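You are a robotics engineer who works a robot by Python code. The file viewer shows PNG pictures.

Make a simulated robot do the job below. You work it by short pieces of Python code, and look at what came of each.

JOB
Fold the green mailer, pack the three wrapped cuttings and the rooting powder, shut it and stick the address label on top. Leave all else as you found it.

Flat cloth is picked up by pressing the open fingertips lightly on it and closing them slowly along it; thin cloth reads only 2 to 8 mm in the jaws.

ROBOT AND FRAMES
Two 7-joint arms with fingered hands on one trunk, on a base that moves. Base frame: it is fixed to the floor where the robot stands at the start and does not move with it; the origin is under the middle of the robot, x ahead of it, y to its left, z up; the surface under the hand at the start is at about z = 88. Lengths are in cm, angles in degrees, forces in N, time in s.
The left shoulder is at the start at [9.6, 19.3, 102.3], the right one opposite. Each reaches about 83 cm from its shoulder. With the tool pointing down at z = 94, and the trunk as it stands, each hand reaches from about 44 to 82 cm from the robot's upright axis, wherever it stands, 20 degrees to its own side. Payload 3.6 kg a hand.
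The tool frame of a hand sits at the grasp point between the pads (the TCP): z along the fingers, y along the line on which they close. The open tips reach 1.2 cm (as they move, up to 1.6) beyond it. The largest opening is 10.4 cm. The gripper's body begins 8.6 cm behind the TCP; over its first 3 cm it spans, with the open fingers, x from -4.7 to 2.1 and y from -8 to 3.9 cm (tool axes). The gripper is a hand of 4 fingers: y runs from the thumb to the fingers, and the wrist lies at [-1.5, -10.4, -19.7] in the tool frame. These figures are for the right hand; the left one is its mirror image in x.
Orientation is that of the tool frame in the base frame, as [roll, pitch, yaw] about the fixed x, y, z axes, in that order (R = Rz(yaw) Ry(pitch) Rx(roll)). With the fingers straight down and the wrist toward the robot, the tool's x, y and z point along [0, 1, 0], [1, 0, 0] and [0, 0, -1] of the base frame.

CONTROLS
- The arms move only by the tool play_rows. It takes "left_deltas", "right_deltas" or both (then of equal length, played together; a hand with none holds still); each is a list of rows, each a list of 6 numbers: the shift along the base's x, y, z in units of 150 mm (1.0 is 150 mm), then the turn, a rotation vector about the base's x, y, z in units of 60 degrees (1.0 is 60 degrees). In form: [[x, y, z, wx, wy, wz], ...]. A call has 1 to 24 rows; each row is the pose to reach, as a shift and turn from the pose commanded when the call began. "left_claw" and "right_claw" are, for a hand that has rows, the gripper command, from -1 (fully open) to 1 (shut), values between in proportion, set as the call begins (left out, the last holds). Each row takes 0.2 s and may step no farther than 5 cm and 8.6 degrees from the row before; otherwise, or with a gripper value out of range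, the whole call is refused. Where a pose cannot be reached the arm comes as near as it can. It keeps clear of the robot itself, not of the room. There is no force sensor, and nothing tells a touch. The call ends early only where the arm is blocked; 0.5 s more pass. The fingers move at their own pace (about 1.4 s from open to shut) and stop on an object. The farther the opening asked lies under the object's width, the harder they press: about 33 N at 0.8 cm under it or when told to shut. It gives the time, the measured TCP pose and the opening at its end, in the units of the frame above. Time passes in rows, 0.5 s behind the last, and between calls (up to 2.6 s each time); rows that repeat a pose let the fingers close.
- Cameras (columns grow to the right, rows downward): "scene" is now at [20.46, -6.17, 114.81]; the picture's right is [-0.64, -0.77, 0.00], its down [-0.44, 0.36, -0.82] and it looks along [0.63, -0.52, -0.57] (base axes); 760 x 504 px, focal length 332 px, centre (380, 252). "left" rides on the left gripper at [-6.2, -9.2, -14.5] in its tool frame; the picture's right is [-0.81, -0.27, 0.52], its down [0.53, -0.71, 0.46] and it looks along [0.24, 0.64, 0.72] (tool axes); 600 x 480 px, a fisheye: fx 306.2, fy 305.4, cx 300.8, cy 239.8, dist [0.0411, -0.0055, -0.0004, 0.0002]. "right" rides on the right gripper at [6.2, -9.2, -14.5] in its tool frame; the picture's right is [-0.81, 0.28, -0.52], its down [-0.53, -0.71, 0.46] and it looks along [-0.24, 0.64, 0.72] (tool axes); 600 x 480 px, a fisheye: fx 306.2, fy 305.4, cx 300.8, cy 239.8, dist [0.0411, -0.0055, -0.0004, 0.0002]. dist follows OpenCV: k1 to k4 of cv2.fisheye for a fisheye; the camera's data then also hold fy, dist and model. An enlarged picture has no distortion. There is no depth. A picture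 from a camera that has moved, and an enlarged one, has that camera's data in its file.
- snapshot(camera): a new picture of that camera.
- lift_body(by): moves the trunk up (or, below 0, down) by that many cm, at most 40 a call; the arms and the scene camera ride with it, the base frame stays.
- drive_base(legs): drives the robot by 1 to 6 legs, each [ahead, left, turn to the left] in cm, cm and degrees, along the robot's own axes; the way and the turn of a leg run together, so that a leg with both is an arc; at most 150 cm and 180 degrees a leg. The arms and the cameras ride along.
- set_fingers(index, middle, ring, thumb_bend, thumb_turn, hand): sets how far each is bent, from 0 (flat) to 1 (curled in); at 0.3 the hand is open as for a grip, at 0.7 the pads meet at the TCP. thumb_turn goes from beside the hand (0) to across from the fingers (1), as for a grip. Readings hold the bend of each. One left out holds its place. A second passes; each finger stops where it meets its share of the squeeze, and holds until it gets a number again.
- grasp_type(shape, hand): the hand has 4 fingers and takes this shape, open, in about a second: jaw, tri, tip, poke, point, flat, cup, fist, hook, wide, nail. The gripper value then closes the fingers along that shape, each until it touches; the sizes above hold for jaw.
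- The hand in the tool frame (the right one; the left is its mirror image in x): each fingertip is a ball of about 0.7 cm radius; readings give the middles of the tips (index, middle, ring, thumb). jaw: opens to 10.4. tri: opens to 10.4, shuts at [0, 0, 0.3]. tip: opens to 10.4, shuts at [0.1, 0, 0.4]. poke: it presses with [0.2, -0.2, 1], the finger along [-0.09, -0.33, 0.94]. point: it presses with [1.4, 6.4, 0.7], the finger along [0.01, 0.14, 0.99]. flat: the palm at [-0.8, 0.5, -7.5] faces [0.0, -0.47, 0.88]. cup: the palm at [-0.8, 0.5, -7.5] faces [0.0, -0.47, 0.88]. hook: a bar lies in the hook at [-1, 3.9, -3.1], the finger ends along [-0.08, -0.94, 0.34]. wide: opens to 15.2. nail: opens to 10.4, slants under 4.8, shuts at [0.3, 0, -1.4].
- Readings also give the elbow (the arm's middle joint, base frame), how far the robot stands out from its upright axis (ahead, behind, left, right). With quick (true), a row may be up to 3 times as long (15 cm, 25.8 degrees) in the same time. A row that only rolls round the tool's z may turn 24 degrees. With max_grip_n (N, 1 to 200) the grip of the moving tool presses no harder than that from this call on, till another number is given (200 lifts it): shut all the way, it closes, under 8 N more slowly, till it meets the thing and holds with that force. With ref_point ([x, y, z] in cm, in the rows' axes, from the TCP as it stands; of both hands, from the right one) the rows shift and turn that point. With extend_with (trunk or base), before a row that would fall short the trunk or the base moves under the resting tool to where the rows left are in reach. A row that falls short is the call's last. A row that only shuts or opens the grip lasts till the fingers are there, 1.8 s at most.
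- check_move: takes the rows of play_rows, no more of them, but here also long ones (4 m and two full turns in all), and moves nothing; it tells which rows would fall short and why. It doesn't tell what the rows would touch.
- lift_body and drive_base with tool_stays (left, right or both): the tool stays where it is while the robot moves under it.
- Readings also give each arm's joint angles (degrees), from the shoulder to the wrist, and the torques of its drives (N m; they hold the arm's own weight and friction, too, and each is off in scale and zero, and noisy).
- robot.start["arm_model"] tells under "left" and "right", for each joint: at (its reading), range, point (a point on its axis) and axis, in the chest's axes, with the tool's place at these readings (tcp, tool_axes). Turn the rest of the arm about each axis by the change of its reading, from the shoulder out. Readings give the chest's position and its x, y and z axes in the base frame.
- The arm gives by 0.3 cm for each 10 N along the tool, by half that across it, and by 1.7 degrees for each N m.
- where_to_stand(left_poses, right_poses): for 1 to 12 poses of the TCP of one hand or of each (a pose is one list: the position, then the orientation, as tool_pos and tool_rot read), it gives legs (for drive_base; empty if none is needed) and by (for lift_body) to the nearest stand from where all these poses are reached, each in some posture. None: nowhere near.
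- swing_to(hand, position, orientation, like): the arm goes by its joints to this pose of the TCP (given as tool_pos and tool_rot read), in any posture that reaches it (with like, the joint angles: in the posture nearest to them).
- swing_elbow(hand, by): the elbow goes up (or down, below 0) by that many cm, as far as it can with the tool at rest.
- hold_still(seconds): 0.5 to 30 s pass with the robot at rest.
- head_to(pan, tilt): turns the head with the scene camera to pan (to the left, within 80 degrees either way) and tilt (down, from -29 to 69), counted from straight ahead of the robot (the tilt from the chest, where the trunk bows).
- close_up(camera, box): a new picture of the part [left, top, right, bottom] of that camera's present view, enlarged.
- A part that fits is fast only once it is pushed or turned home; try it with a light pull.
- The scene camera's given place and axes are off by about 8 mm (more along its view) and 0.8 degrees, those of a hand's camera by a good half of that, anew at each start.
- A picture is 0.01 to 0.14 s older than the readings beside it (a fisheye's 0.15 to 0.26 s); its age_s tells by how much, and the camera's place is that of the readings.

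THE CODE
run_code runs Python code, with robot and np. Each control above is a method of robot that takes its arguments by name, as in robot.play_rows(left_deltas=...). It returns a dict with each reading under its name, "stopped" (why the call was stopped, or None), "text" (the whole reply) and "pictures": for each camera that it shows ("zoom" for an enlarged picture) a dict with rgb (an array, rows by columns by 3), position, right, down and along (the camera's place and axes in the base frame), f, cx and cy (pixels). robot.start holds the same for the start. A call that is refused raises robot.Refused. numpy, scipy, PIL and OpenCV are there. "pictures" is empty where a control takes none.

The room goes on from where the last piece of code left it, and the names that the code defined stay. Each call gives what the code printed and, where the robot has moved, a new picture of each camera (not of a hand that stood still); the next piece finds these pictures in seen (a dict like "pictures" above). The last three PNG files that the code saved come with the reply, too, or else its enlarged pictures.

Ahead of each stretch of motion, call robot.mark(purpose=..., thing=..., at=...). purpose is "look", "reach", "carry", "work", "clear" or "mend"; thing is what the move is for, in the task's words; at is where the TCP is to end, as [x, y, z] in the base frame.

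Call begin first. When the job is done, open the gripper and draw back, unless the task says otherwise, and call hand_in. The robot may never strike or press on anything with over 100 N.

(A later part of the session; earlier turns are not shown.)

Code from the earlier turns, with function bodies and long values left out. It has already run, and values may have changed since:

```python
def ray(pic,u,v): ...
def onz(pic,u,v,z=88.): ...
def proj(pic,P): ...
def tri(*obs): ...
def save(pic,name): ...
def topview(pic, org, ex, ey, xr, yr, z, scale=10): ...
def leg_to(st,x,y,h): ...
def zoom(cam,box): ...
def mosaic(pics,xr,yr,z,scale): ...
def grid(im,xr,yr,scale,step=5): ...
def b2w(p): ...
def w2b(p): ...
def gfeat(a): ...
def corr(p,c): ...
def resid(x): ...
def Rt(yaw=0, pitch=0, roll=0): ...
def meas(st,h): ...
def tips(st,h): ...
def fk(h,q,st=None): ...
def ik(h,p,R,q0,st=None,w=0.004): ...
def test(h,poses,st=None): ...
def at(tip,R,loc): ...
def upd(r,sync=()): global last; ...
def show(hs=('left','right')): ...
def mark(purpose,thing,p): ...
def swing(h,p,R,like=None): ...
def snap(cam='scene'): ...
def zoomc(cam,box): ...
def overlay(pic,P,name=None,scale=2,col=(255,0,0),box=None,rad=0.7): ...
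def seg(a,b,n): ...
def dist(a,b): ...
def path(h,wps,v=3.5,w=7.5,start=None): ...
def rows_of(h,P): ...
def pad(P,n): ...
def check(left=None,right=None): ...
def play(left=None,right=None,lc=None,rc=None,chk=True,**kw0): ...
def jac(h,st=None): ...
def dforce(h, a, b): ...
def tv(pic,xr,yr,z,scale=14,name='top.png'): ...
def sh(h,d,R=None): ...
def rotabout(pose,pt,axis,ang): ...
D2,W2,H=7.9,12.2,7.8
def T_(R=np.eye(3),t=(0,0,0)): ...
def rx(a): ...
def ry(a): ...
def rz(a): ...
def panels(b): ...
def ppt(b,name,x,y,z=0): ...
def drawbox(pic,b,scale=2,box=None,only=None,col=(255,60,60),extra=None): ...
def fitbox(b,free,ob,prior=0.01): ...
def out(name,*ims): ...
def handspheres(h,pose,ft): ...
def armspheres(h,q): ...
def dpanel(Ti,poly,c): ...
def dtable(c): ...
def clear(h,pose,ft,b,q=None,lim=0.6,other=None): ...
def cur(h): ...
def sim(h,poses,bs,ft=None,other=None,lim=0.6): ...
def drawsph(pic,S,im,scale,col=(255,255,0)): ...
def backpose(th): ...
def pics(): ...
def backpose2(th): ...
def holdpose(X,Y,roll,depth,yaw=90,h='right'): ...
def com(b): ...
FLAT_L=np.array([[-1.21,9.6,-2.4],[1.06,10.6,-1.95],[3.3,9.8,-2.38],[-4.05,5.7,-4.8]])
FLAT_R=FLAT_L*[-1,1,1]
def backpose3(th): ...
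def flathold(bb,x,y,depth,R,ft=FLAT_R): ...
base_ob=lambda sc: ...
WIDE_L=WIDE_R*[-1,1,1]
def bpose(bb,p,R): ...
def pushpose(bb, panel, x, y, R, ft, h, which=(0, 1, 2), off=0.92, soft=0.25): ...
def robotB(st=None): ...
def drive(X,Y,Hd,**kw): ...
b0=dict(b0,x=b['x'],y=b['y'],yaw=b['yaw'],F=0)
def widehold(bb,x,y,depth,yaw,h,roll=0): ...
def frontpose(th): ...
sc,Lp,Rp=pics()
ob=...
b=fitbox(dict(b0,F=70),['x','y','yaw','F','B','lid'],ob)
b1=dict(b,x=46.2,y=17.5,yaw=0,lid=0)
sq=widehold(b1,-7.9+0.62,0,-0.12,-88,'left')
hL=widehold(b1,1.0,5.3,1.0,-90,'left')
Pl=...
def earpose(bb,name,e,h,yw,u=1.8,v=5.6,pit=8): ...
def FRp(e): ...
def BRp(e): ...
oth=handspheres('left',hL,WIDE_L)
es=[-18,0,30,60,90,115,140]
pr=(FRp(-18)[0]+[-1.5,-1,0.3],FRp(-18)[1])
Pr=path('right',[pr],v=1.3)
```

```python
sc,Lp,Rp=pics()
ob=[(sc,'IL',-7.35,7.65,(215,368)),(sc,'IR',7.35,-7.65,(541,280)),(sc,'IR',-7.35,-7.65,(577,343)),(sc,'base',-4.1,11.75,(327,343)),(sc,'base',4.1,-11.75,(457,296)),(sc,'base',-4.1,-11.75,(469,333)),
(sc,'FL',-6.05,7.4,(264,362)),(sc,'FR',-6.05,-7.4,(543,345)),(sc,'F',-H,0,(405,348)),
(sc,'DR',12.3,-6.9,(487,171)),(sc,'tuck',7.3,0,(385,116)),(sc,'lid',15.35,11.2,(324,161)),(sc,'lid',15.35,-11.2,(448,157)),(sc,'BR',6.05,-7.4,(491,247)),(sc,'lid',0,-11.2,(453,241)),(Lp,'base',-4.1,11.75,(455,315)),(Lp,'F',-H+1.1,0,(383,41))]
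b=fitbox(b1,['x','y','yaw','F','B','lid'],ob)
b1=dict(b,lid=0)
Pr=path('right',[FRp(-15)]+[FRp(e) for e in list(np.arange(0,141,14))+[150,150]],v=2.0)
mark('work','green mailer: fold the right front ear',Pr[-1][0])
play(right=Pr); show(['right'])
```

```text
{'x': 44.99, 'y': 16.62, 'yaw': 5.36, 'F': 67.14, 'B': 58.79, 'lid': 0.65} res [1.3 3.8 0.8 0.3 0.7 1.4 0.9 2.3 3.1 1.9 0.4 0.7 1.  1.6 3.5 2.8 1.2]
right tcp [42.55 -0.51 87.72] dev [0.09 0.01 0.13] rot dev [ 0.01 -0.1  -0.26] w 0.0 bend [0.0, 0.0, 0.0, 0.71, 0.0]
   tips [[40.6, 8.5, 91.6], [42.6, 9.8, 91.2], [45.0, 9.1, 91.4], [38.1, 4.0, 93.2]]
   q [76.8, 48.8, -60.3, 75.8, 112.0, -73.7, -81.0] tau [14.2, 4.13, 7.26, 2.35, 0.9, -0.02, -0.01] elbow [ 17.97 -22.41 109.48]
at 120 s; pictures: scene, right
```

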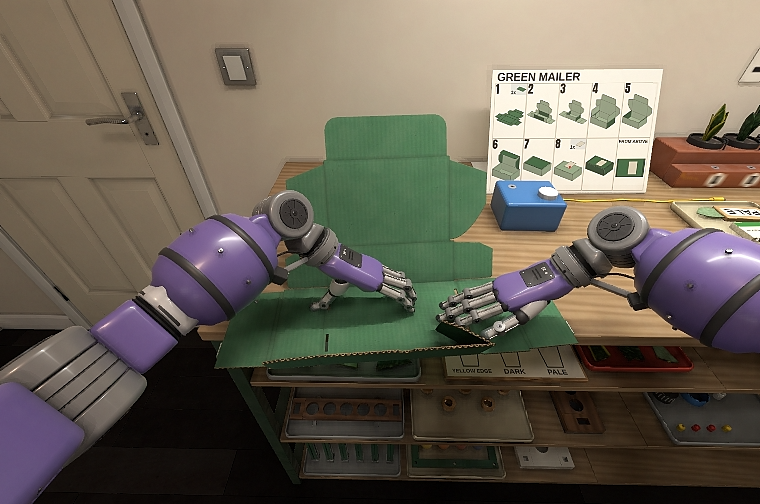

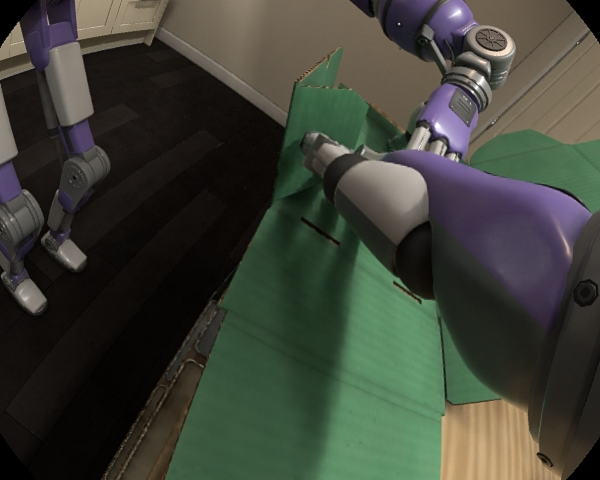

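```python
def bR(bb,yw,pit=8,roll=0): return rz(bb['yaw'])@Rt(yw,pit,roll)
def BRp(e): return earpose(b1,'BR',e,'right',58+10*np.clip(e/60,0,1)-12*np.clip((e-80)/60,0,1),u=2.6-0.6*np.clip(e/60,0,1))
I_=FLAT_R[0]
wp=[at(ppt(b1,'base',-2.5,-14,3.6),bR(b1,85),I_),at(ppt(b1,'base',4,-21.5,3.4),bR(b1,68),I_),at(ppt(b1,'base',11.8,-22,2.4),bR(b1,58),I_),at(ppt(b1,'base',12.2,-17.6,2.0),bR(b1,58),I_)]
P1=path('right',wp,v=3.0)
oth=cur('left')
sim('right',P1,[dict(b1,FR=69)]*len(P1),other=oth)
es=[10,25,40,60,90,115,140,150]
sim('right',[BRp(e) for e in es],[dict(b1,BR=min(e+8,140),FR=69) for e in es],other=oth)
print(check(right=P1+[BRp(e) for e in es]))
```

```text
0 [43.3 -2.6 87.8] e0.0 [ 76  49 -58  72 112 -76 -83] ['FR:f0_25 -0.4out']
1 [44.2 -4.7 87.9] e0.0 [ 77  49 -56  68 112 -78 -85] ['FR:f0_50 -0.6out']
2 [45.1 -6.7 88.1] e0.0 [ 77  49 -55  64 112 -79 -87] ['FR:f0_100 -0.3in']
3 [46.6 -9.  88. ] e0.0 [ 77  48 -53  59 111 -79 -86] []
4 [ 48.  -11.3  88. ] e0.0 [ 78  48 -51  54 110 -78 -86] []
5 [ 49.5 -13.5  87.9] e0.0 [ 79  46 -49  47 109 -78 -86] []
6 [ 51.6 -13.3  87.6] e0.0 [ 81  42 -48  40 106 -77 -86] []
7 [ 53.7 -13.1  87.2] e0.0 [ 85  37 -47  30 104 -76 -88] []
8 [ 55.8 -12.9  86.9] e0.2 [ 91  29 -46  12 101 -76 -94] []
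9 [ 55.8 -10.7  86.7] e0.0 [ 86  33 -45  27 100 -73 -85] []
10 [55.7 -8.5 86.5] e0.0 [ 83  34 -45  35  98 -70 -79] ['BR:f0_75 -0.0out']
0 [53.  -8.9 86.7] e0.0 [ 80  43 -54  49 108 -66 -76] ['BR:f0_75 -0.4out']
1 [52.  -9.  87.3] e0.0 [ 79  44 -51  52 107 -69 -76] ['BR:f0_75 0.2out']
2 [51.1 -8.6 87.9] e0.0 [ 77  44 -49  55 106 -71 -76] []
3 [50.  -7.6 88.5] e0.0 [ 77  45 -48  59 105 -73 -75] []
4 [47.2 -5.1 89.3] e0.0 [ 71  51 -47  75 103 -66 -64] []
5 [45.3 -2.4 89.3] e0.0 [ 66  54 -47  87  98 -59 -52] ['FR:th_75 -0.4out']
6 [44.8  0.7 88.7] e0.0 [ 65  53 -48  94  90 -53 -39] ['FR:th_50 -0.8in', 'BR:f1_100 0.1out']
7 [45.   1.9 88.3] e0.0 [ 65  52 -49  94  88 -53 -38] ['FR:th_25 -1.1out', 'BR:f2_100 -0.7out']
right hand would fall short: row 9 (row 9: the arm is stretched; short by 0.4 cm and 0.0 degrees; another posture of the arm reaches the last pose; with extend_with the robot looks for a place from which the rows are in reach)
right fingertips at the last pose, as now bent (base frame): [[39.0, -30.7, 92.1], [40.3, -32.7, 91.7], [39.9, -35.1, 92.0], [34.1, -28.8, 93.7]]
False
at 120 s; pictures: scene
```

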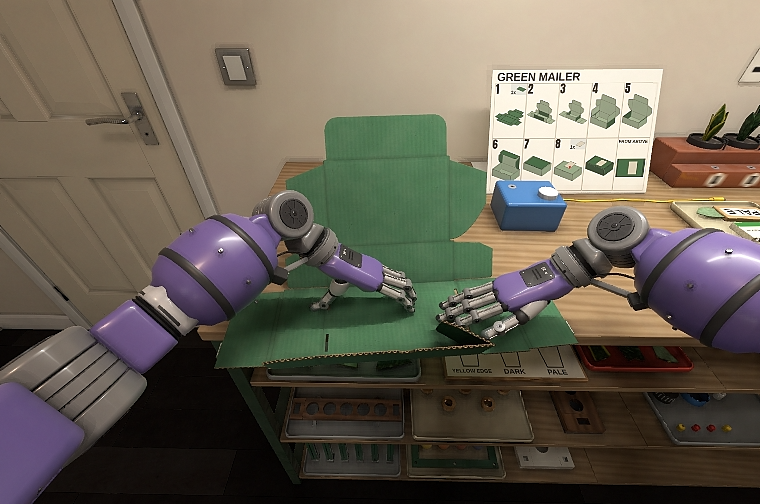

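```python
def BRp(e): return earpose(b1,'BR',e,'right',54+16*np.clip(e/70,0,1),u=2.6-0.6*np.clip(e/60,0,1))
wp=[at(ppt(b1,'base',-2.5,-15,3.6),bR(b1,85),I_),at(ppt(b1,'base',4,-21.5,3.4),bR(b1,62),I_),at(ppt(b1,'base',11.8,-21.8,2.4),bR(b1,49),I_),at(ppt(b1,'base',12.5,-17.6,2.0),bR(b1,52),I_)]
P1=path('right',wp,v=3.0)
P2=path('right',[BRp(e) for e in [10,25,40,55,70,85,100,115,130,142,150,150]],start=P1[-1],v=2.2)
sim('right',P1[5:]+P2[:3],[dict(b1,FR=69)]*20)
mark('work','green mailer: fold the right rear ear',P2[-1][0])
play(right=P1+P2); show(['right'])
```

```text
0 [ 47.7 -11.9  88. ] e0.0 [ 76  52 -52  60 112 -72 -80] []
1 [ 48.6 -13.3  87.9] e0.0 [ 74  52 -48  59 110 -70 -77] []
2 [ 50.5 -12.9  87.6] e0.0 [ 74  49 -47  56 106 -68 -74] []
3 [ 52.5 -12.5  87.2] e0.0 [ 75  46 -45  53 103 -66 -71] []
4 [ 54.4 -12.1  86.9] e0.0 [ 76  43 -44  49 100 -64 -68] []
5 [ 54.8 -10.1  86.7] e0.0 [ 76  41 -44  49  98 -64 -68] []
6 [55.2 -8.1 86.5] e0.0 [ 77  39 -44  49  96 -64 -67] ['BR:f0_50 0.0in']
7 [53.8 -8.4 86.6] e0.0 [ 75  41 -42  53  97 -65 -68] ['BR:f0_75 -0.8in']
8 [52.4 -8.8 86.7] e0.0 [ 73  42 -41  56  97 -67 -68] ['BR:f0_100 -0.6in']
9 [51.6 -8.9 87.3] e0.0 [ 73  43 -41  57  98 -70 -71] ['BR:f1_100 -0.3out']
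right tcp [46.46  0.91 88.33] dev [ 0.1  -0.06  0.14] rot dev [ 0.03  0.1  -0.06] w 0.0 bend [0.0, 0.0, 0.0, 0.32, 0.01]
   tips [[47.7, 10.2, 92.2], [50.0, 10.5, 91.7], [52.0, 9.1, 92.0], [43.8, 6.6, 93.8]]
   q [77.0, 49.3, -60.9, 79.4, 106.3, -59.1, -61.6] tau [14.83, 3.62, 7.47, 2.51, 0.63, 0.33, 0.0] elbow [ 17.84 -22.5  109.55]
at 126 s; pictures: scene, right
```

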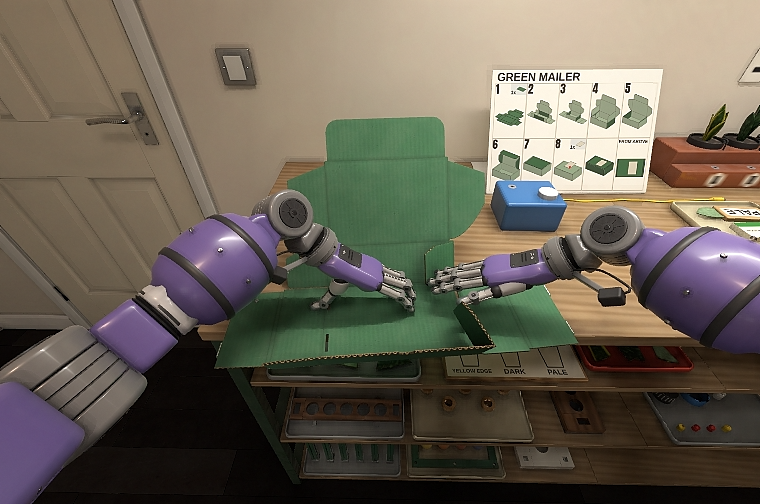

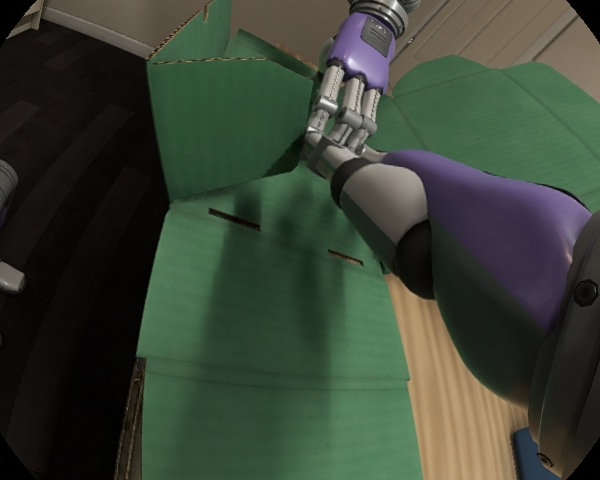

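```python
def sidepose(bb,h,o,x=-6.3,r=6.3,y0=22,y1=58):
    s=1 if h=='left' else -1; n='OL' if s>0 else 'OR'
    yw=-s*(y0+(y1-y0)*np.clip((o-10)/65,0,1)); xx=x+2.3*np.clip((o-40)/45,0,1)
    return pushpose(dict(bb,**{n:o}),n,xx,s*r,bR(bb,yw,13-5*np.clip(o/90,0,1)),FLAT_L if s>0 else FLAT_R,h,soft=0.5)
b1=dict(b1,FR=69,BR=67)
os_=[-25,-12,0,15,30,45,60,75,90,96]
sim('right',[sidepose(b1,'right',o) for o in os_],[dict(b1,OR=max(o,0),FR=max(69,min(o+15,90)),BR=max(67,min(o+15,90))) for o in os_],other=oth)
M_=FLAT_R[1]; st=sidepose(b1,'right',-25)
wp=[at(ppt(b1,'base',2,-17.5,4.2),bR(b1,62),M_),at(ppt(b1,'base',-4,-20,3.2),bR(b1,40,11),M_),at(ppt(b1,'base',-10.2,-19.6,1.6),bR(b1,22,13),M_),at(ppt(b1,'base',-10,-19.2,-2.0),bR(b1,22,13),M_),st]
P1=path('right',wp,v=3.0); sim('right',P1,[b1]*len(P1),lim=0.8)
```

```text
0 [30.9 -2.8 80.1] e0.0 [  83   76 -113  124  157   30  -85] ['TABLE:f2_100 0.8']
1 [31.2 -4.1 81.3] e0.0 [  91   78 -120  125  158   28  -85] ['OR:f2_75 -0.1out', 'SR:f2_75 0.1out', 'IR:f2_75 0.4out', 'TABLE:f2_100 0.5']
2 [31.8 -5.6 82.8] e0.0 [  98   81 -124  125  161   24  -88] ['OR:f1_75 -0.6out', 'SR:f2_75 -0.3in', 'IR:f2_75 -0.6in', 'TABLE:f2_100 -0.1']
3 [32.7 -7.3 84.4] e0.2 [ 124   82 -147  123  164   17  -89] ['OR:f0_75 -0.5in', 'SR:f1_75 -0.0out', 'IR:f2_75 -0.3out', 'TABLE:f1_100 -0.2']
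4 [33.8 -8.4 86.2] e1.6 [ 127   82 -147  117  164    3  -93] ['OR:f0_75 -0.9out', 'SR:f0_75 -0.6out', 'IR:f0_75 -0.2out']
5 [34.9 -8.5 87.8] e0.0 [ 107   85 -116  114  107  -17  -39] ['OR:f0_75 -0.5out', 'SR:f0_75 -0.6out', 'IR:f0_75 -0.5out']
6 [36.6 -8.1 89.2] e0.0 [  97   82 -100  109  118  -28  -53] ['OR:f0_100 -0.2out', 'SR:f0_75 0.0out', 'IR:f0_75 0.1out']
7 [38.  -7.2 90.3] e0.0 [ 91  77 -89 103 121 -38 -60] ['OR:f0_100 -0.2out']
8 [38.3 -5.6 90.9] e0.0 [ 89  76 -85 105 115 -39 -53] ['FR:f0_100 0.1out', 'OR:f0_100 -0.1out']
9 [38.2 -5.  91. ] e0.0 [ 86  75 -82 106 113 -39 -50] ['FR:f0_100 -0.6out', 'OR:f0_100 -0.1out']
0 [45.7 -1.7 88.4] e0.0 [ 74  53 -57  82 106 -59 -62] ['FR:th_75 -1.0out', 'BR:f2_50 -0.4in']
1 [45.  -4.3 88.6] e0.0 [ 71  56 -54  82 107 -60 -62] ['FR:th_100 -0.6out', 'BR:f2_75 -0.6out']
2 [44.4 -7.  88.8] e0.0 [ 67  59 -50  83 108 -61 -63] ['BR:f1_100 -0.6in']
3 [43.7 -9.6 89. ] e0.0 [ 64  61 -45  83 109 -62 -65] []
4 [40.8 -9.8 88.5] e0.0 [ 54  69 -42  94 108 -50 -57] []
5 [37.9 -9.9 88. ] e0.0 [ 45  77 -41 104 108 -37 -50] []
6 [ 35.1 -10.1  87.5] e0.0 [ 39  85 -44 113 105 -21 -41] []
7 [32.5 -9.2 86.8] e0.0 [ 34  90 -48 120  76 -10  -8] []
8 [30.  -8.3 86.2] e0.0 [ 46  92 -66 127   6 -11  63] []
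9 [27.4 -7.4 85.5] e0.0 [ 46  93 -73 133 -21 -21  90] []
10 [27.5 -7.2 83.7] e0.0 [ 45  90 -74 131 -24 -22  92] []
11 [27.6 -7.  81.9] e0.0 [ 43  87 -74 128 -27 -22  94] []
12 [29.2 -4.9 81. ] e0.0 [ 46  82 -75 126 -18 -25  84] []
13 [30.9 -2.8 80.1] e0.0 [ 49  76 -76 124 -12 -28  78] ['TABLE:f2_100 0.8']
at 126 s; pictures: none, as the robot has not moved
```

```python
def SRp(o): return sidepose(b1,'right',o,x=-7.0+0.7*np.clip((o-15)/25,0,1),r=6.0,y0=16)
st=SRp(-25)
wp=[at(ppt(b1,'base',2,-17.5,4.2),bR(b1,62),M_),at(ppt(b1,'base',-4,-20,3.2),bR(b1,40,11),M_),at(ppt(b1,'base',-10.0,-19.4,1.6),bR(b1,18,13),M_),at(ppt(b1,'base',-9.9,-19.0,-1.8),bR(b1,16,13),M_),st]
P1=path('right',wp,v=3.0); P2=path('right',[SRp(o) for o in np.arange(-16,49,8)],start=P1[-1],v=2)
sim('right',P1[8:]+P2[:5],[b1]*20,lim=0.8)
mark('reach','green mailer: under the right side flap',st[0]); play(right=P1)
mark('work','green mailer: raise the right side wall',SRp(95)[0]); play(right=P2); show(['right'])
```

```text
0 [29.9 -7.7 86.2] e0.0 [ 67  91 -87 129   3 -16  67] []
1 [27.3 -6.6 85.5] e0.0 [ 61  91 -89 136 -18 -28  89] []
2 [27.3 -6.2 83.8] e0.0 [ 57  88 -87 134 -22 -31  92] []
3 [27.3 -5.8 82.1] e0.0 [ 54  85 -86 132 -25 -33  94] []
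4 [28.7 -3.7 81.2] e0.0 [ 54  80 -84 130 -20 -36  89] []
5 [30.1 -1.6 80.2] e0.0 [ 54  74 -83 128 -17 -39  85] []
6 [30.2 -2.4 81. ] e0.0 [ 53  76 -81 129 -15 -37  84] ['OR:f2_75 0.4out']
7 [30.4 -3.4 81.8] e0.0 [ 53  78 -80 129 -14 -35  84] ['OR:f2_75 -0.3out', 'SR:f2_75 0.2out', 'IR:f2_75 0.5out', 'TABLE:f2_100 1.2']
8 [30.8 -4.5 82.8] e0.0 [ 53  81 -78 129 -11 -33  83] ['OR:f1_75 -0.5out', 'SR:f2_75 -0.2in', 'IR:f2_75 -0.2in', 'TABLE:f2_100 0.8']
9 [31.2 -5.4 83.5] e0.0 [ 54  83 -77 129  -8 -31  81] ['OR:f1_75 -0.7in', 'SR:f1_75 -0.2in', 'IR:f2_100 -0.6out', 'TABLE:f2_100 0.4']
10 [31.7 -6.5 84.5] e0.0 [ 56  85 -76 128   0 -24  73] ['OR:f1_100 -0.4in', 'SR:f1_100 0.0in', 'IR:f2_100 -0.1in', 'TABLE:f1_100 0.2']
right tcp [35.11 -8.2  87.91] dev [ 0.14 -0.15 -0.01] rot dev [-0.23 -0.19 -0.31] w 9.6 bend [0.0, 0.0, 0.01, 0.32, 0.0]
   tips [[40.7, -1.0, 92.2], [42.9, -1.8, 91.7], [43.8, -3.9, 91.9], [35.5, -1.9, 93.5]]
   q [77.8, 84.6, -85.0, 114.9, 97.0, -18.9, -30.1] tau [8.06, 5.63, 7.78, 2.53, 0.3, 1.07, 0.09] elbow [  4.25 -31.62 118.79]
at 133 s; pictures: scene, right
```

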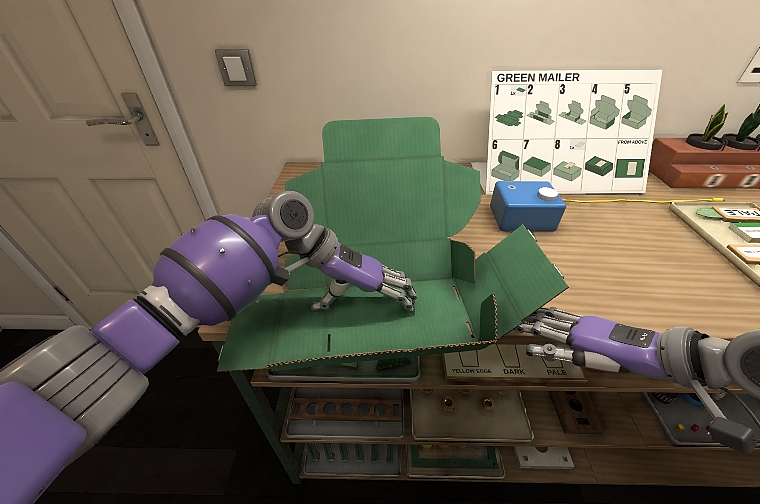

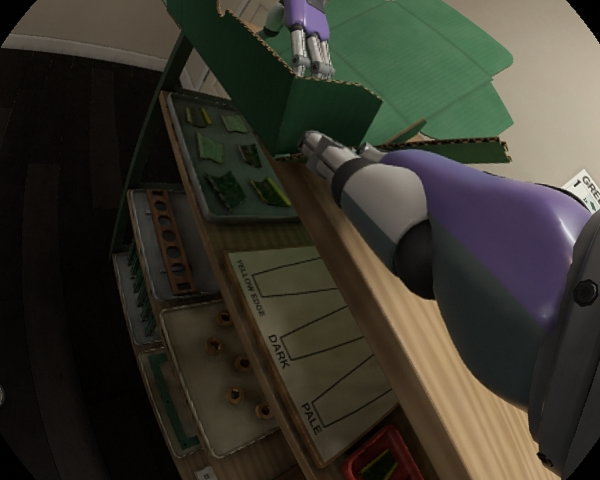

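```python
play(right=path('right',[SRp(o) for o in (56,64,72,80,88,95,98)],v=2)); show(['right'])
```

```text
right tcp [38.13 -5.09 90.76] dev [-0.06 -0.31  0.05] rot dev [-0.09 -0.18  0.04] w 0.0 bend [0.0, 0.0, 0.01, 0.32, 0.0]
   tips [[41.2, 3.5, 94.3], [43.7, 3.5, 94.1], [45.2, 1.8, 94.4], [36.7, 1.2, 96.2]]
   q [82.7, 74.7, -78.3, 105.6, 111.5, -39.4, -50.3] tau [10.89, 2.74, 8.25, 2.89, 0.84, 0.62, 0.07] elbow [  8.86 -29.97 116.96]
at 135 s; pictures: scene, right
```

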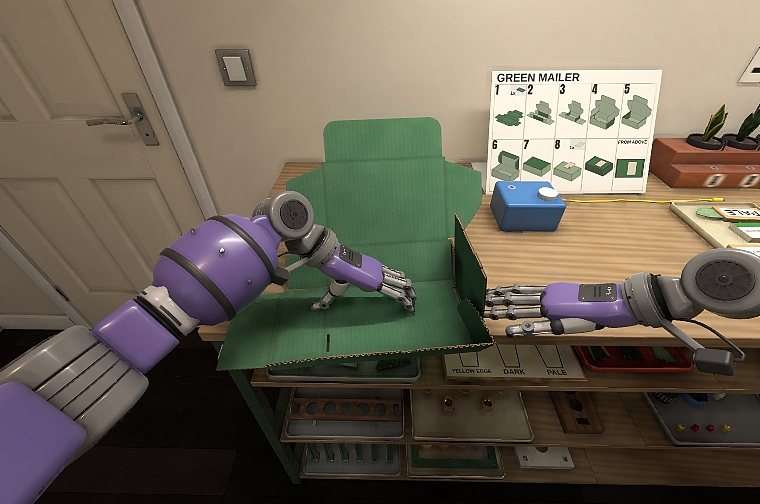

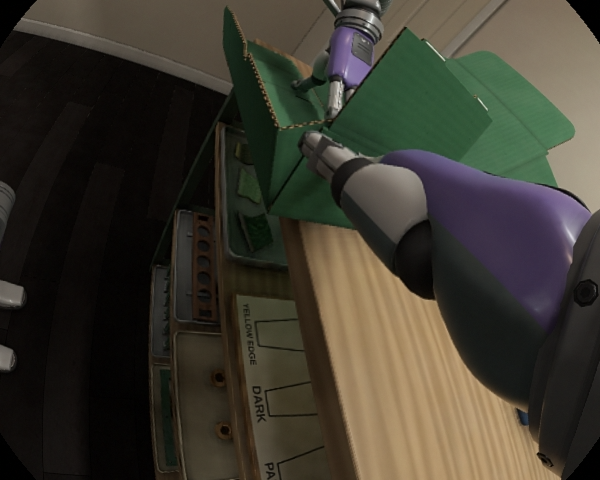

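```python
def jawtips(w,h):
    # fingertip middles for an opening w (jaw / wide)
    y=w/2+0.72; z=np.interp(w,[0,4.85,8,10.35,13,15.1],[0.38,0.38,0.5,0.32,-0.4,-1.38])
    T=np.array([[0.6,y,z],[-1.12,y,z+0.03],[-2.75,y,z-np.interp(w,[10,15],[0.38,0.2])],[0.05,-y,z-0.08]])
    return T*([-1,1,1] if h=='left' else 1)
JAW5=jawtips(4.85,'right')
mark('clear','green mailer: right side wall',[36,-10,103])
P1=path('right',[SRp(75),SRp(52),at(ppt(b1,'base',-10.5,-19.5,4.5),bR(b1,35,8),M_),at(ppt(b1,'base',-11.5,-15,14),bR(b1,45,0),M_)],v=3.2)
bb=dict(b1,OR=47,FR=78,BR=74); sim('right',P1,[bb]*len(P1),lim=0.8)
play(right=P1); upd(robot.grasp_type(shape='jaw',hand='right'))
```

```text
0 [38.  -7.2 90. ] e0.0 [ 77  76 -73 103 117 -41 -58] ['FR:f1_100 0.6out', 'OR:f2_100 -0.4in', 'SR:f1_75 -0.1in', 'IR:f2_50 -1.1out']
1 [36.7 -7.6 89.1] e0.0 [ 73  80 -73 108 112 -32 -49] ['OR:f1_75 -0.7out', 'SR:f1_75 -0.7out', 'IR:f0_50 -0.5in']
2 [35.5 -8.  88.3] e0.0 [ 70  84 -75 113 102 -23 -37] ['OR:f0_75 -0.7out', 'SR:f0_75 -0.8out', 'IR:f0_75 -0.4out']
3 [32.9 -8.5 88.6] e0.0 [ 68  88 -75 119  95 -19 -28] ['OR:f0_100 0.0out']
4 [30.4 -9.1 89. ] e0.0 [ 66  93 -76 124  86 -16 -18] []
5 [27.9 -9.6 89.3] e0.0 [ 66  98 -79 129  74 -13  -5] []
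6 [27.8 -8.9 92.1] e0.0 [ 67 100 -74 132  82 -21 -10] []
7 [27.6 -8.2 94.8] e0.0 [ 70 100 -70 134  88 -28 -13] []
8 [27.5 -7.6 97.5] e0.0 [ 73 100 -65 136  93 -37 -14] []
9 [ 27.4  -6.9 100.3] e0.0 [ 76  99 -60 136  97 -45 -14] []
at 138 s; pictures: scene, right
```

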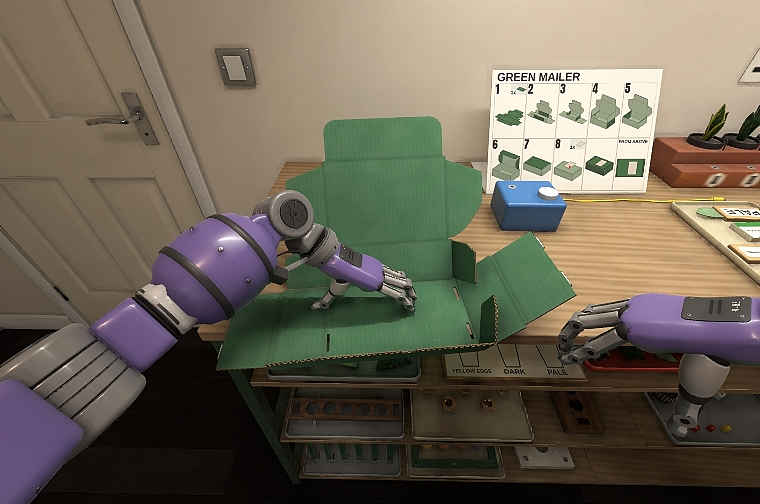

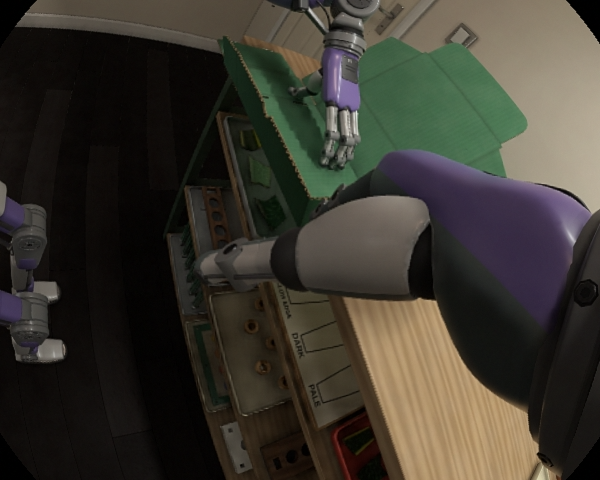

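```python
sc,Lp,Rp=pics()
ob=[(sc,'IL',-7.35,7.65,(217,371)),(sc,'base',-4.1,11.75,(328,343)),(sc,'base',4.1,-11.75,(456,295)),(sc,'base',-4.1,-11.75,(468,331)),(sc,'IR',7.35,-7.65,(531,231)),(sc,'IR',-7.35,-7.65,(576,295)),(sc,'OR',-8,-7.85,(524,328)),
(sc,'FL',-6.05,7.4,(266,364)),(sc,'F',-H,-12,(495,341)),(sc,'FR',-6.05,-7.4,(492,295)),(sc,'FR',-.3,-7.4,(482,303)),(sc,'BR',6.05,-7.4,(476,252)),(sc,'BR',.3,-7.4,(475,281)),
(sc,'DR',12.3,-6.9,(481,171)),(sc,'tuck',7.3,0,(381,119)),(sc,'lid',15.35,11.2,(323,163)),(sc,'lid',15.35,-11.2,(443,157)),(sc,'lid',0,-11.2,(449,239)),(Lp,'base',-4.1,11.75,(455,315))]
b=fitbox(dict(b1,OR=40,FR=75,BR=70),['x','y','yaw','F','B','OR','FR','BR'],ob); b1=b
out('a.png',drawbox(sc,b,3,(200,100,620,400)))
WI=WIDE_L[0]
def earL(name,e,yw,u):
    return pushpose(dict(b1,**{name:e}),name,(-1 if name[0]=='F' else 1)*u,5.6,bR(b1,yw,-1),WIDE_L,'left',soft=0.35)
def BLp(e): return earL('BL',e,-68-7*np.clip(e/70,0,1),2.6-0.6*np.clip(e/60,0,1))
def FLp(e): return earL('FL',e,-62-33*np.clip(e/110,0,1),1.9)
hR=bpose(b1,(0.3,-3.2,1.27-0.75),Rt(70,0.5,0)); oth=handspheres('right',hR,JAW5)
sim('right',[hR],[b1],ft=JAW5,lim=2)
wp=[sh('left',[0,1,2.2]),at(ppt(b1,'base',3.5,19,2.8),bR(b1,-78,-1),WI),at(ppt(b1,'base',8,22,2.6),bR(b1,-70,-1),WI),at(ppt(b1,'base',11.8,21.3,2.2),bR(b1,-66,-1),WI),at(ppt(b1,'base',12.3,17.8,1.9),bR(b1,-68,-1),WI)]
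P1=path('left',wp,v=3.5); sim('left',P1,[b1]*len(P1),ft=WIDE_L,lim=0.8)
es=[0,25,50,75,100,125,150]
sim('left',[BLp(e) for e in es],[dict(b1,BL=min(e,140)) for e in es],ft=WIDE_L,other=oth)
sim('left',[FLp(e) for e in [-20]+es],[dict(b1,BL=68,FL=np.clip(e,0,140)) for e in [-20]+es],ft=WIDE_L,other=oth)
```

```text
{'x': 45.3, 'y': 16.56, 'yaw': 6.49, 'F': 66.01, 'B': 54.48, 'OR': 43.36, 'FR': 75.87, 'BR': 74.63} res [1.1 0.5 1.5 2.4 0.9 0.4 1.7 1.4 1.7 1.3 2.1 1.9 2.8 1.  0.7 0.5 0.8 1.9 0.2]
0 [46.  13.4 88.7] e0.0 [ 89  36 -77  84  92 -54 -37] ['base:f1_100 -0.6in', 'TABLE:f1_100 -0.4']
0 [46.7 23.8 88.7] e0.0 [ 80  24 -55  71  86 -76 -58] ['TABLE:th_100 1.4']
1 [46.3 27.1 88.9] e0.0 [ 80  30 -56  75  88 -74 -57] []
2 [46.  30.5 89.1] e0.0 [ 79  35 -57  77  91 -72 -56] []
3 [45.6 33.8 89.2] e0.0 [ 79  40 -57  79  92 -71 -55] []
4 [45.3 37.2 89.4] e0.0 [ 78  45 -57  81  94 -70 -55] []
5 [44.9 40.5 89.6] e0.0 [ 77  49 -56  81  96 -69 -56] []
6 [44.6 43.8 89.8] e0.0 [ 76  53 -55  81  98 -69 -57] []
7 [46.1 45.4 89.7] e0.0 [ 77  52 -55  77  97 -68 -56] []
8 [47.6 47.  89.6] e0.0 [ 78  51 -54  72  97 -68 -56] []
9 [50.9 46.5 89.2] e0.0 [ 82  45 -55  63  95 -67 -55] []
10 [51.5 44.8 89. ] e0.0 [ 82  43 -56  62  94 -67 -55] ['BL:f0_75 -0.1out']
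11 [52.1 43.2 88.9] e0.0 [ 83  40 -57  61  93 -67 -55] ['BL:f0_50 -0.3in', 'TABLE:f1_100 1.3']
0 [50.  42.7 88.5] e0.0 [ 75  41 -45  69  85 -70 -51] ['BL:f1_50 -0.5in', 'TABLE:f1_100 1.0']
1 [48.2 42.5 89.8] e0.0 [ 74  45 -46  75  87 -71 -50] ['BL:f0_75 -0.8in']
2 [46.8 41.3 90.8] e0.0 [ 75  47 -48  80  89 -71 -48] ['BL:f0_75 -0.7out']
3 [45.8 39.3 91.6] e0.0 [ 76  47 -50  84  89 -71 -46] ['BL:f0_75 -0.1out']
4 [44.8 36.5 91.9] e0.0 [ 76  47 -53  90  87 -69 -40] ['BL:f0_100 0.0out']
5 [43.9 33.6 91.5] e0.0 [ 76  45 -55  93  85 -67 -35] ['BL:f2_100 0.0out']
6 [45.  31.6 90.5] e0.0 [ 78  42 -57  90  83 -66 -34] ['BL:f2_100 -0.7in']
0 [25.2 37.4 87.4] e0.0 [ 46  77 -51 134  63 -43  -2] ['FL:f2_50 0.6out']
1 [26.8 38.3 88.1] e0.0 [ 48  77 -50 132  68 -44  -6] ['FL:f2_50 -1.0in']
2 [29.8 39.3 89.1] e0.0 [ 53  73 -48 124  82 -51 -24] ['FL:f2_75 -0.7out']
3 [32.9 39.2 90. ] e0.0 [ 59  66 -48 115  89 -59 -36] ['FL:f2_75 -0.3out']
4 [36.  38.2 90.7] e0.0 [ 66  59 -50 106  93 -67 -45] ['FL:f2_100 -0.0out']
5 [39.3 36.3 91. ] e0.0 [ 74  51 -54  96  95 -73 -54] ['FL:f0_100 -0.0out']
6 [40.4 33.9 90.8] e0.0 [ 77  46 -57  92  95 -73 -55] ['FL:f0_100 0.0out']
7 [39.4 31.8 90.2] e0.0 [ 77  46 -60  95  93 -71 -51] ['FL:f0_100 -0.7in']
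at 138 s; pictures: a.png
```

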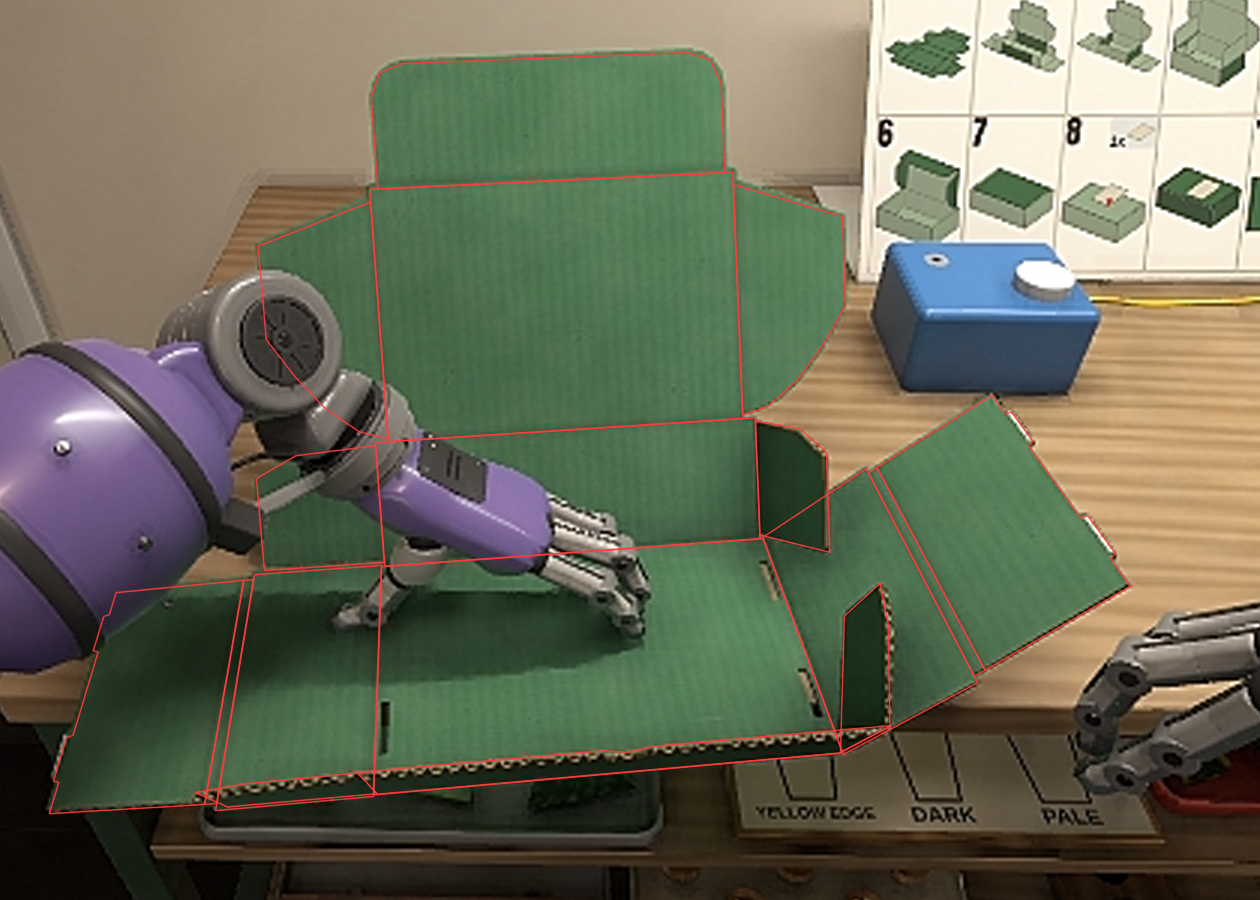

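```python
def BLp(e): return earL('BL',e,-78+3*np.clip(e/70,0,1),2.6-0.6*np.clip(e/60,0,1))
wp=[sh('left',[0,1,2.2]),at(ppt(b1,'base',3.5,19,2.8),bR(b1,-80,-1),WI),at(ppt(b1,'base',8,22,2.6),bR(b1,-76,-1),WI),at(ppt(b1,'base',12.6,21.3,2.0),bR(b1,-76,-1),WI),at(ppt(b1,'base',13.1,17.8,1.6),bR(b1,-78,-1),WI)]
Pl=path('left',wp,v=3.5)
Pr=path('right',[bpose(b1,(-3,-6,12),Rt(62,0,0)),bpose(b1,(0.3,-3.2,8),Rt(70,0,0)),bpose(b1,(0.3,-3.2,2.3),Rt(70,0.5,0)),hR+(0.7,)],v=3.5)
print(len(Pl),len(Pr)); sim('left',Pl[-3:],[b1]*3,ft=WIDE_L,lim=0.8)
for i,p in enumerate(Pr):
    c=clear('right',p,jawtips(7 if i<4 else 4.85,'right'),b1,other=handspheres('left',Pl[min(i,len(Pl)-1)],WIDE_L))
    if c: print(i,c)
mark('reach','green mailer: hold the base, reach behind the left rear ear',hR[0])
play(left=Pl,right=Pr,rc=0.06); show()
```

```text
13 14
0 [53.1 47.1 89. ] e0.0 [ 86  34 -47  42  90 -79 -75] []
1 [53.7 45.4 88.8] e0.0 [ 87  32 -50  40  91 -77 -75] ['BL:f0_75 0.6out', 'TABLE:f1_100 1.2']
2 [54.3 43.7 88.6] e0.0 [ 88  30 -52  38  92 -77 -76] ['BL:f0_50 0.2out', 'TABLE:f1_100 1.0']
11 ['TABLE:f1_100 0.8']
12 ['base:f1_100 0.0in', 'TABLE:f1_100 0.2']
13 ['base:f1_100 -0.6in', 'TABLE:f1_100 -0.4']
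left tcp [54.22 43.76 88.51] dev [-0.04  0.02 -0.05] rot dev [-0.06  0.19  0.11] w 15.21 bend [0.14, 0.16, 0.13, 0.0, 1.0]
   tips [[56.2, 35.7, 89.9], [57.9, 36.3, 89.6], [59.6, 36.7, 90.0], [51.6, 51.7, 90.1]]
   q [86.1, 28.1, -43.4, 38.5, 84.9, -79.3, -75.7] tau [19.46, 2.78, 4.1, 4.01, 0.63, 0.06, -0.06] elbow [ 23.64  51.08 110.31]
right tcp [46.22 13.39 89.47] dev [ 0.27 -0.03  0.73] rot dev [-0.32 -0.03 -0.19] w 4.84 bend [0.51, 0.51, 0.51, 0.53, 1.0]
   tips [[46.4, 16.6, 89.1], [48.1, 16.2, 89.1], [49.7, 15.9, 89.5], [45.4, 10.2, 89.1]]
   q [87.6, 35.8, -73.1, 84.5, 89.8, -57.2, -35.6] tau [8.23, 1.36, 2.34, 0.73, -0.36, 0.02, -0.25] elbow [ 23.8  -16.21 110.85]
at 142 s; pictures: scene, right, left
```

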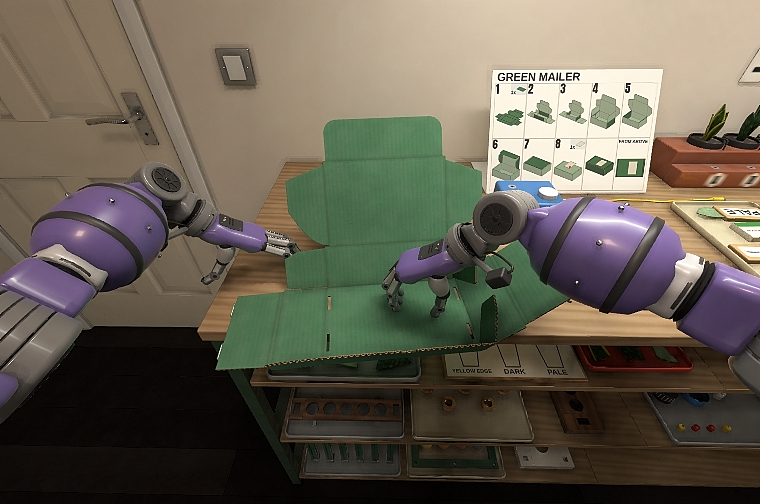

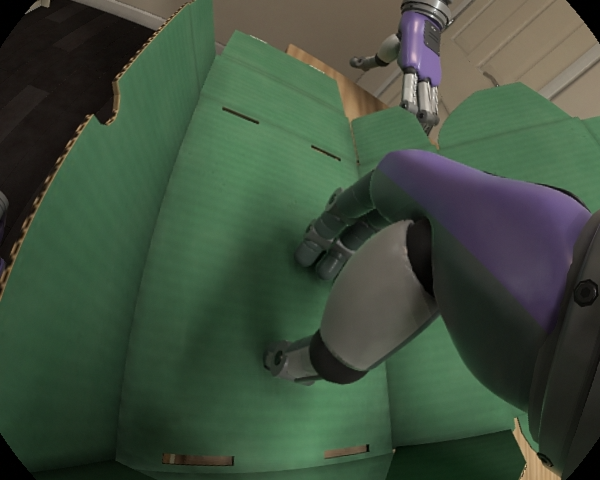

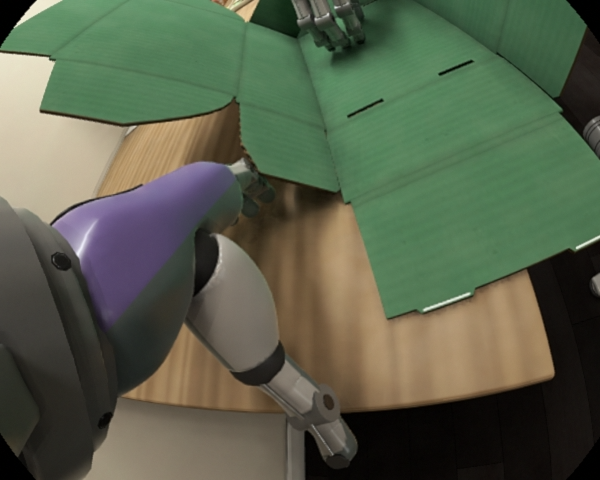

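```python
P2=path('left',[BLp(e) for e in [0,15,30,45,60,75,90,105,120,134]],v=2.2)
mark('work','green mailer: fold the left rear ear',P2[-1][0]); play(left=P2)
Rg=WIDE_L[2]
wp=[at(ppt(b1,'base',2.5,15.5,4.6),bR(b1,-75,-1),WI),at(ppt(b1,'base',-5,21.5,3.5),bR(b1,-72,-1),Rg),at(ppt(b1,'base',-11.6,21.8,2.2),bR(b1,-72,-1),Rg),at(ppt(b1,'base',-12.0,18,1.7),bR(b1,-72,-1),Rg)]
def FLp(e): return earL('FL',e,-72-23*np.clip(e/110,0,1),1.9)
P1=path('left',wp,v=3.5); bb=dict(b1,BL=68)
sim('left',P1,[bb]*len(P1),ft=WIDE_L,lim=0.8)
```

```text
0 [44.  35.2 91.3] e0.0 [ 71  44 -46  92  82 -72 -38] ['BL:f2_25 0.0in']
1 [43.8 37.7 91.4] e0.0 [ 72  48 -47  91  86 -71 -41] ['BL:f2_75 -0.9out']
2 [43.6 40.1 91.6] e0.0 [ 72  51 -47  90  89 -71 -44] ['BL:f0_100 -0.1out']
3 [40.6 41.  91.2] e0.0 [ 68  57 -47  98  91 -67 -42] []
4 [37.7 42.  90.9] e0.0 [ 64  63 -47 104  92 -64 -40] []
5 [34.8 42.9 90.6] e0.0 [ 60  69 -46 110  93 -59 -39] []
6 [31.9 43.8 90.3] e0.0 [ 55  75 -46 115  95 -54 -39] ['FL:f0_100 0.8in']
7 [28.6 43.5 89.6] e0.0 [ 51  81 -48 122  95 -47 -38] []
8 [25.3 43.3 89. ] e0.0 [ 48  87 -50 127  93 -40 -38] []
9 [25.3 41.4 88.7] e0.0 [ 48  84 -50 129  87 -42 -31] []
10 [25.3 39.5 88.5] e0.0 [ 49  80 -50 130  82 -44 -25] []
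at 145 s; pictures: scene, left
```

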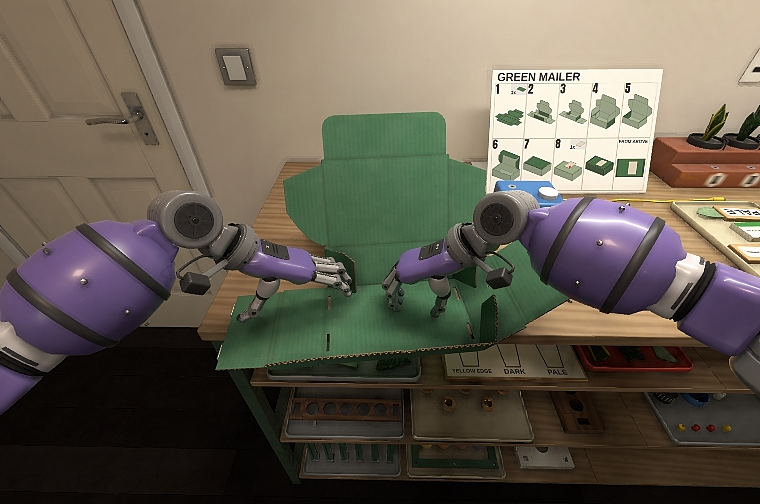

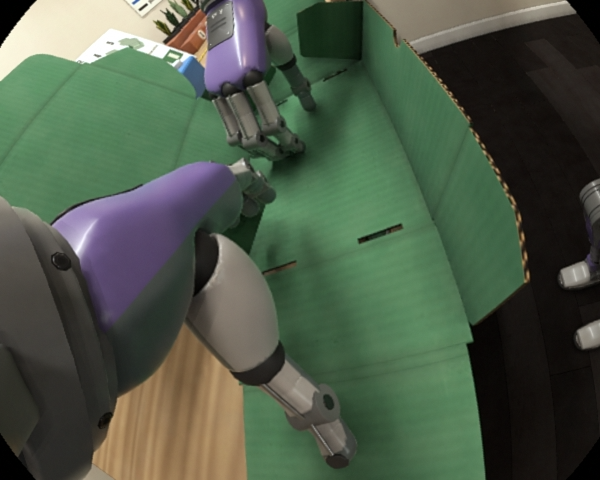

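```python
P2=path('left',[FLp(e) for e in [0,15,30,45,60,75,90,105,120,134,142]],v=2.2,start=P1[-1])
mark('work','green mailer: fold the left front ear',P2[-1][0]); play(left=P1+P2); show(['left'])
def SLp(o):
    yw=-(18+45*np.clip((o-10)/65,0,1)); xx=-6.3+3.0*np.clip((o-35)/45,0,1)
    return pushpose(dict(b1,OL=o),'OL',xx,6.0,bR(b1,yw,27-17*np.clip((o-20)/60,0,1)),WIDE_L,'left',soft=0.5)
WM=WIDE_L[1]; bb=dict(b1,BL=66,FL=68)
wp=[at(ppt(b1,'base',-2,16.5,4.5),bR(b1,-80,2),WM),at(ppt(b1,'base',-6,20,4.5),bR(b1,-50,10),WM),at(ppt(b1,'base',-10,19.2,1.6),bR(b1,-22,22),WM),at(ppt(b1,'base',-9.8,19,-2.0),bR(b1,-18,27),WM),SLp(-26)]
P1=path('left',wp,v=3.2,w=8.2); sim('left',P1,[bb]*len(P1),ft=WIDE_L,lim=0.8)
os_=[-12,0,15,30,45,60,75,90,98]
sim('left',[SLp(o) for o in os_],[dict(bb,OL=max(o,0),FL=max(69,min(o+15,90)),BL=max(67,min(o+15,90))) for o in os_],ft=WIDE_L,other=cur('right'))
```

```text
left tcp [39.99 32.39 90.39] dev [ 0.11 -0.01 -0.02] rot dev [-0.1  -0.    0.01] w 15.17 bend [0.14, 0.15, 0.13, 0.0, 1.0]
   tips [[39.5, 24.0, 91.7], [41.3, 23.9, 91.6], [43.0, 24.1, 91.9], [39.8, 40.7, 92.0]]
   q [69.0, 41.1, -45.3, 94.0, 86.9, -80.0, -52.7] tau [14.06, 3.22, 6.09, 3.59, 0.7, 0.38, -0.07] elbow [ 16.56  56.98 105.41]
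0 [39.3 35.  90.6] e0.0 [ 68  48 -46  97  90 -75 -50] ['FL:f0_25 -0.5in']
1 [38.6 37.6 90.9] e0.0 [ 66  53 -46 100  92 -71 -49] ['FL:f0_75 -0.7in']
2 [38.  40.3 91.1] e0.0 [ 63  59 -44 102  95 -67 -48] []
3 [36.1 40.3 90.8] e0.0 [ 57  65 -42 109  93 -57 -40] []
4 [34.3 40.3 90.5] e0.0 [ 50  71 -42 117  88 -47 -30] []
5 [32.4 40.3 90.3] e0.0 [ 44  77 -42 124  80 -36 -17] []
6 [30.6 40.4 90. ] e0.0 [ 37  83 -41 130  63 -27   4] []
7 [29.4 39.1 88.9] e0.0 [ 20  81 -30 135  34 -27  31] []
8 [28.3 37.8 87.7] e0.0 [  4  72 -19 139  16 -33  42] []
9 [27.1 36.6 86.6] e0.0 [ -3  61 -16 141   2 -39  45] []
10 [26.  35.3 85.5] e0.0 [ -9  49 -17 142 -11 -41  46] []
11 [26.3 34.9 83.4] e0.0 [-10  42 -18 137 -18 -36  46] []
12 [26.6 34.5 81.3] e0.0 [-11  35 -18 132 -25 -31  47] []
13 [28.3 33.2 80.4] e0.0 [ -6  33 -21 129 -25 -32  46] ['OL:f2_75 0.5out']
14 [30.1 31.8 79.5] e0.0 [ -1  31 -24 125 -25 -33  45] ['OL:f2_50 0.5out']
0 [30.1 32.9 80.7] e0.0 [ -9  -1   1 128  22 -34 -25] ['OL:f2_75 -0.5out', 'SL:f2_75 0.1out']
1 [30.1 33.9 82.1] e0.0 [ -8   5   0 130  18 -35 -16] ['OL:f1_75 -0.3in', 'SL:f2_75 -0.2in', 'IL:f2_75 -0.0in']
2 [30.4 35.4 83.7] e0.0 [ -7  13   1 132  24 -37 -13] ['OL:f1_75 -0.7in', 'SL:f1_75 -0.6in', 'IL:f2_75 -0.9out']
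3 [30.8 36.8 85.6] e0.0 [ -3  28   3 132  39 -42 -14] ['OL:f0_75 -0.7in', 'SL:f1_75 -0.7out', 'IL:f1_75 -0.7out']
4 [32.  37.5 87.6] e0.0 [  5  39   2 130  54 -49 -18] ['OL:f0_75 -0.9out', 'SL:f0_75 -0.9out', 'IL:f0_50 -0.5out']
5 [33.8 37.7 89.3] e0.0 [ 17  45  -2 124  67 -57 -25] ['OL:f0_75 -0.4out', 'SL:f0_75 -0.4out', 'IL:f0_75 -0.3out']
6 [35.8 37.5 90.7] e0.0 [ 32  47 -10 116  75 -66 -32] ['OL:f0_100 -0.0out', 'SL:f0_75 0.1out', 'IL:f0_75 0.2out']
7 [36.3 36.1 91.4] e0.0 [ 36  47 -15 117  73 -67 -27] ['FL:f0_100 0.2out', 'OL:f0_100 -0.0out']
8 [36.4 35.2 91.5] e0.0 [ 38  47 -17 118  72 -66 -25] ['FL:f0_100 -0.6out', 'OL:f0_100 0.0out']
at 150 s; pictures: scene, left
```

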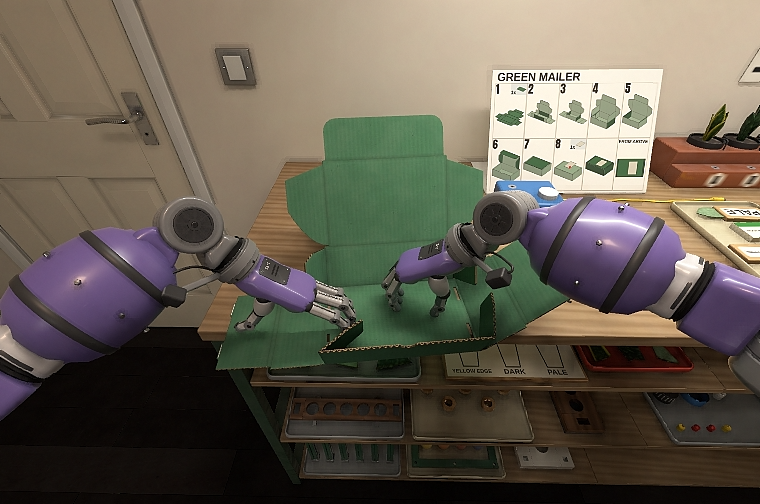

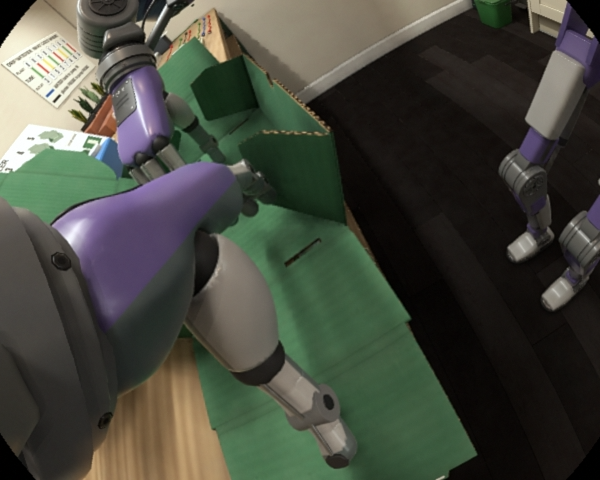

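```python
P2=path('left',[SLp(o) for o in np.arange(-16,49,8)],start=P1[-1],v=2)
mark('reach','green mailer: under the left side flap',P1[-1][0]); play(left=P1)
mark('work','green mailer: raise the left side wall',SLp(95)[0]); play(left=P2); show(['left'])
```

```text
left tcp [32.34 37.79 87.88] dev [-0.01  0.22 -0.06] rot dev [-0.13  0.32  0.01] w 15.16 bend [0.15, 0.16, 0.13, 0.0, 1.0]
   tips [[37.7, 32.9, 91.9], [39.0, 34.2, 91.9], [39.8, 35.5, 92.1], [25.8, 43.0, 86.6]]
   q [29.5, 75.7, -40.4, 128.4, 32.2, -20.4, 28.9] tau [8.85, 8.61, 6.53, 3.66, -0.22, 1.31, -0.15] elbow [  0.72  67.41 112.5 ]
at 156 s; pictures: scene, left
```

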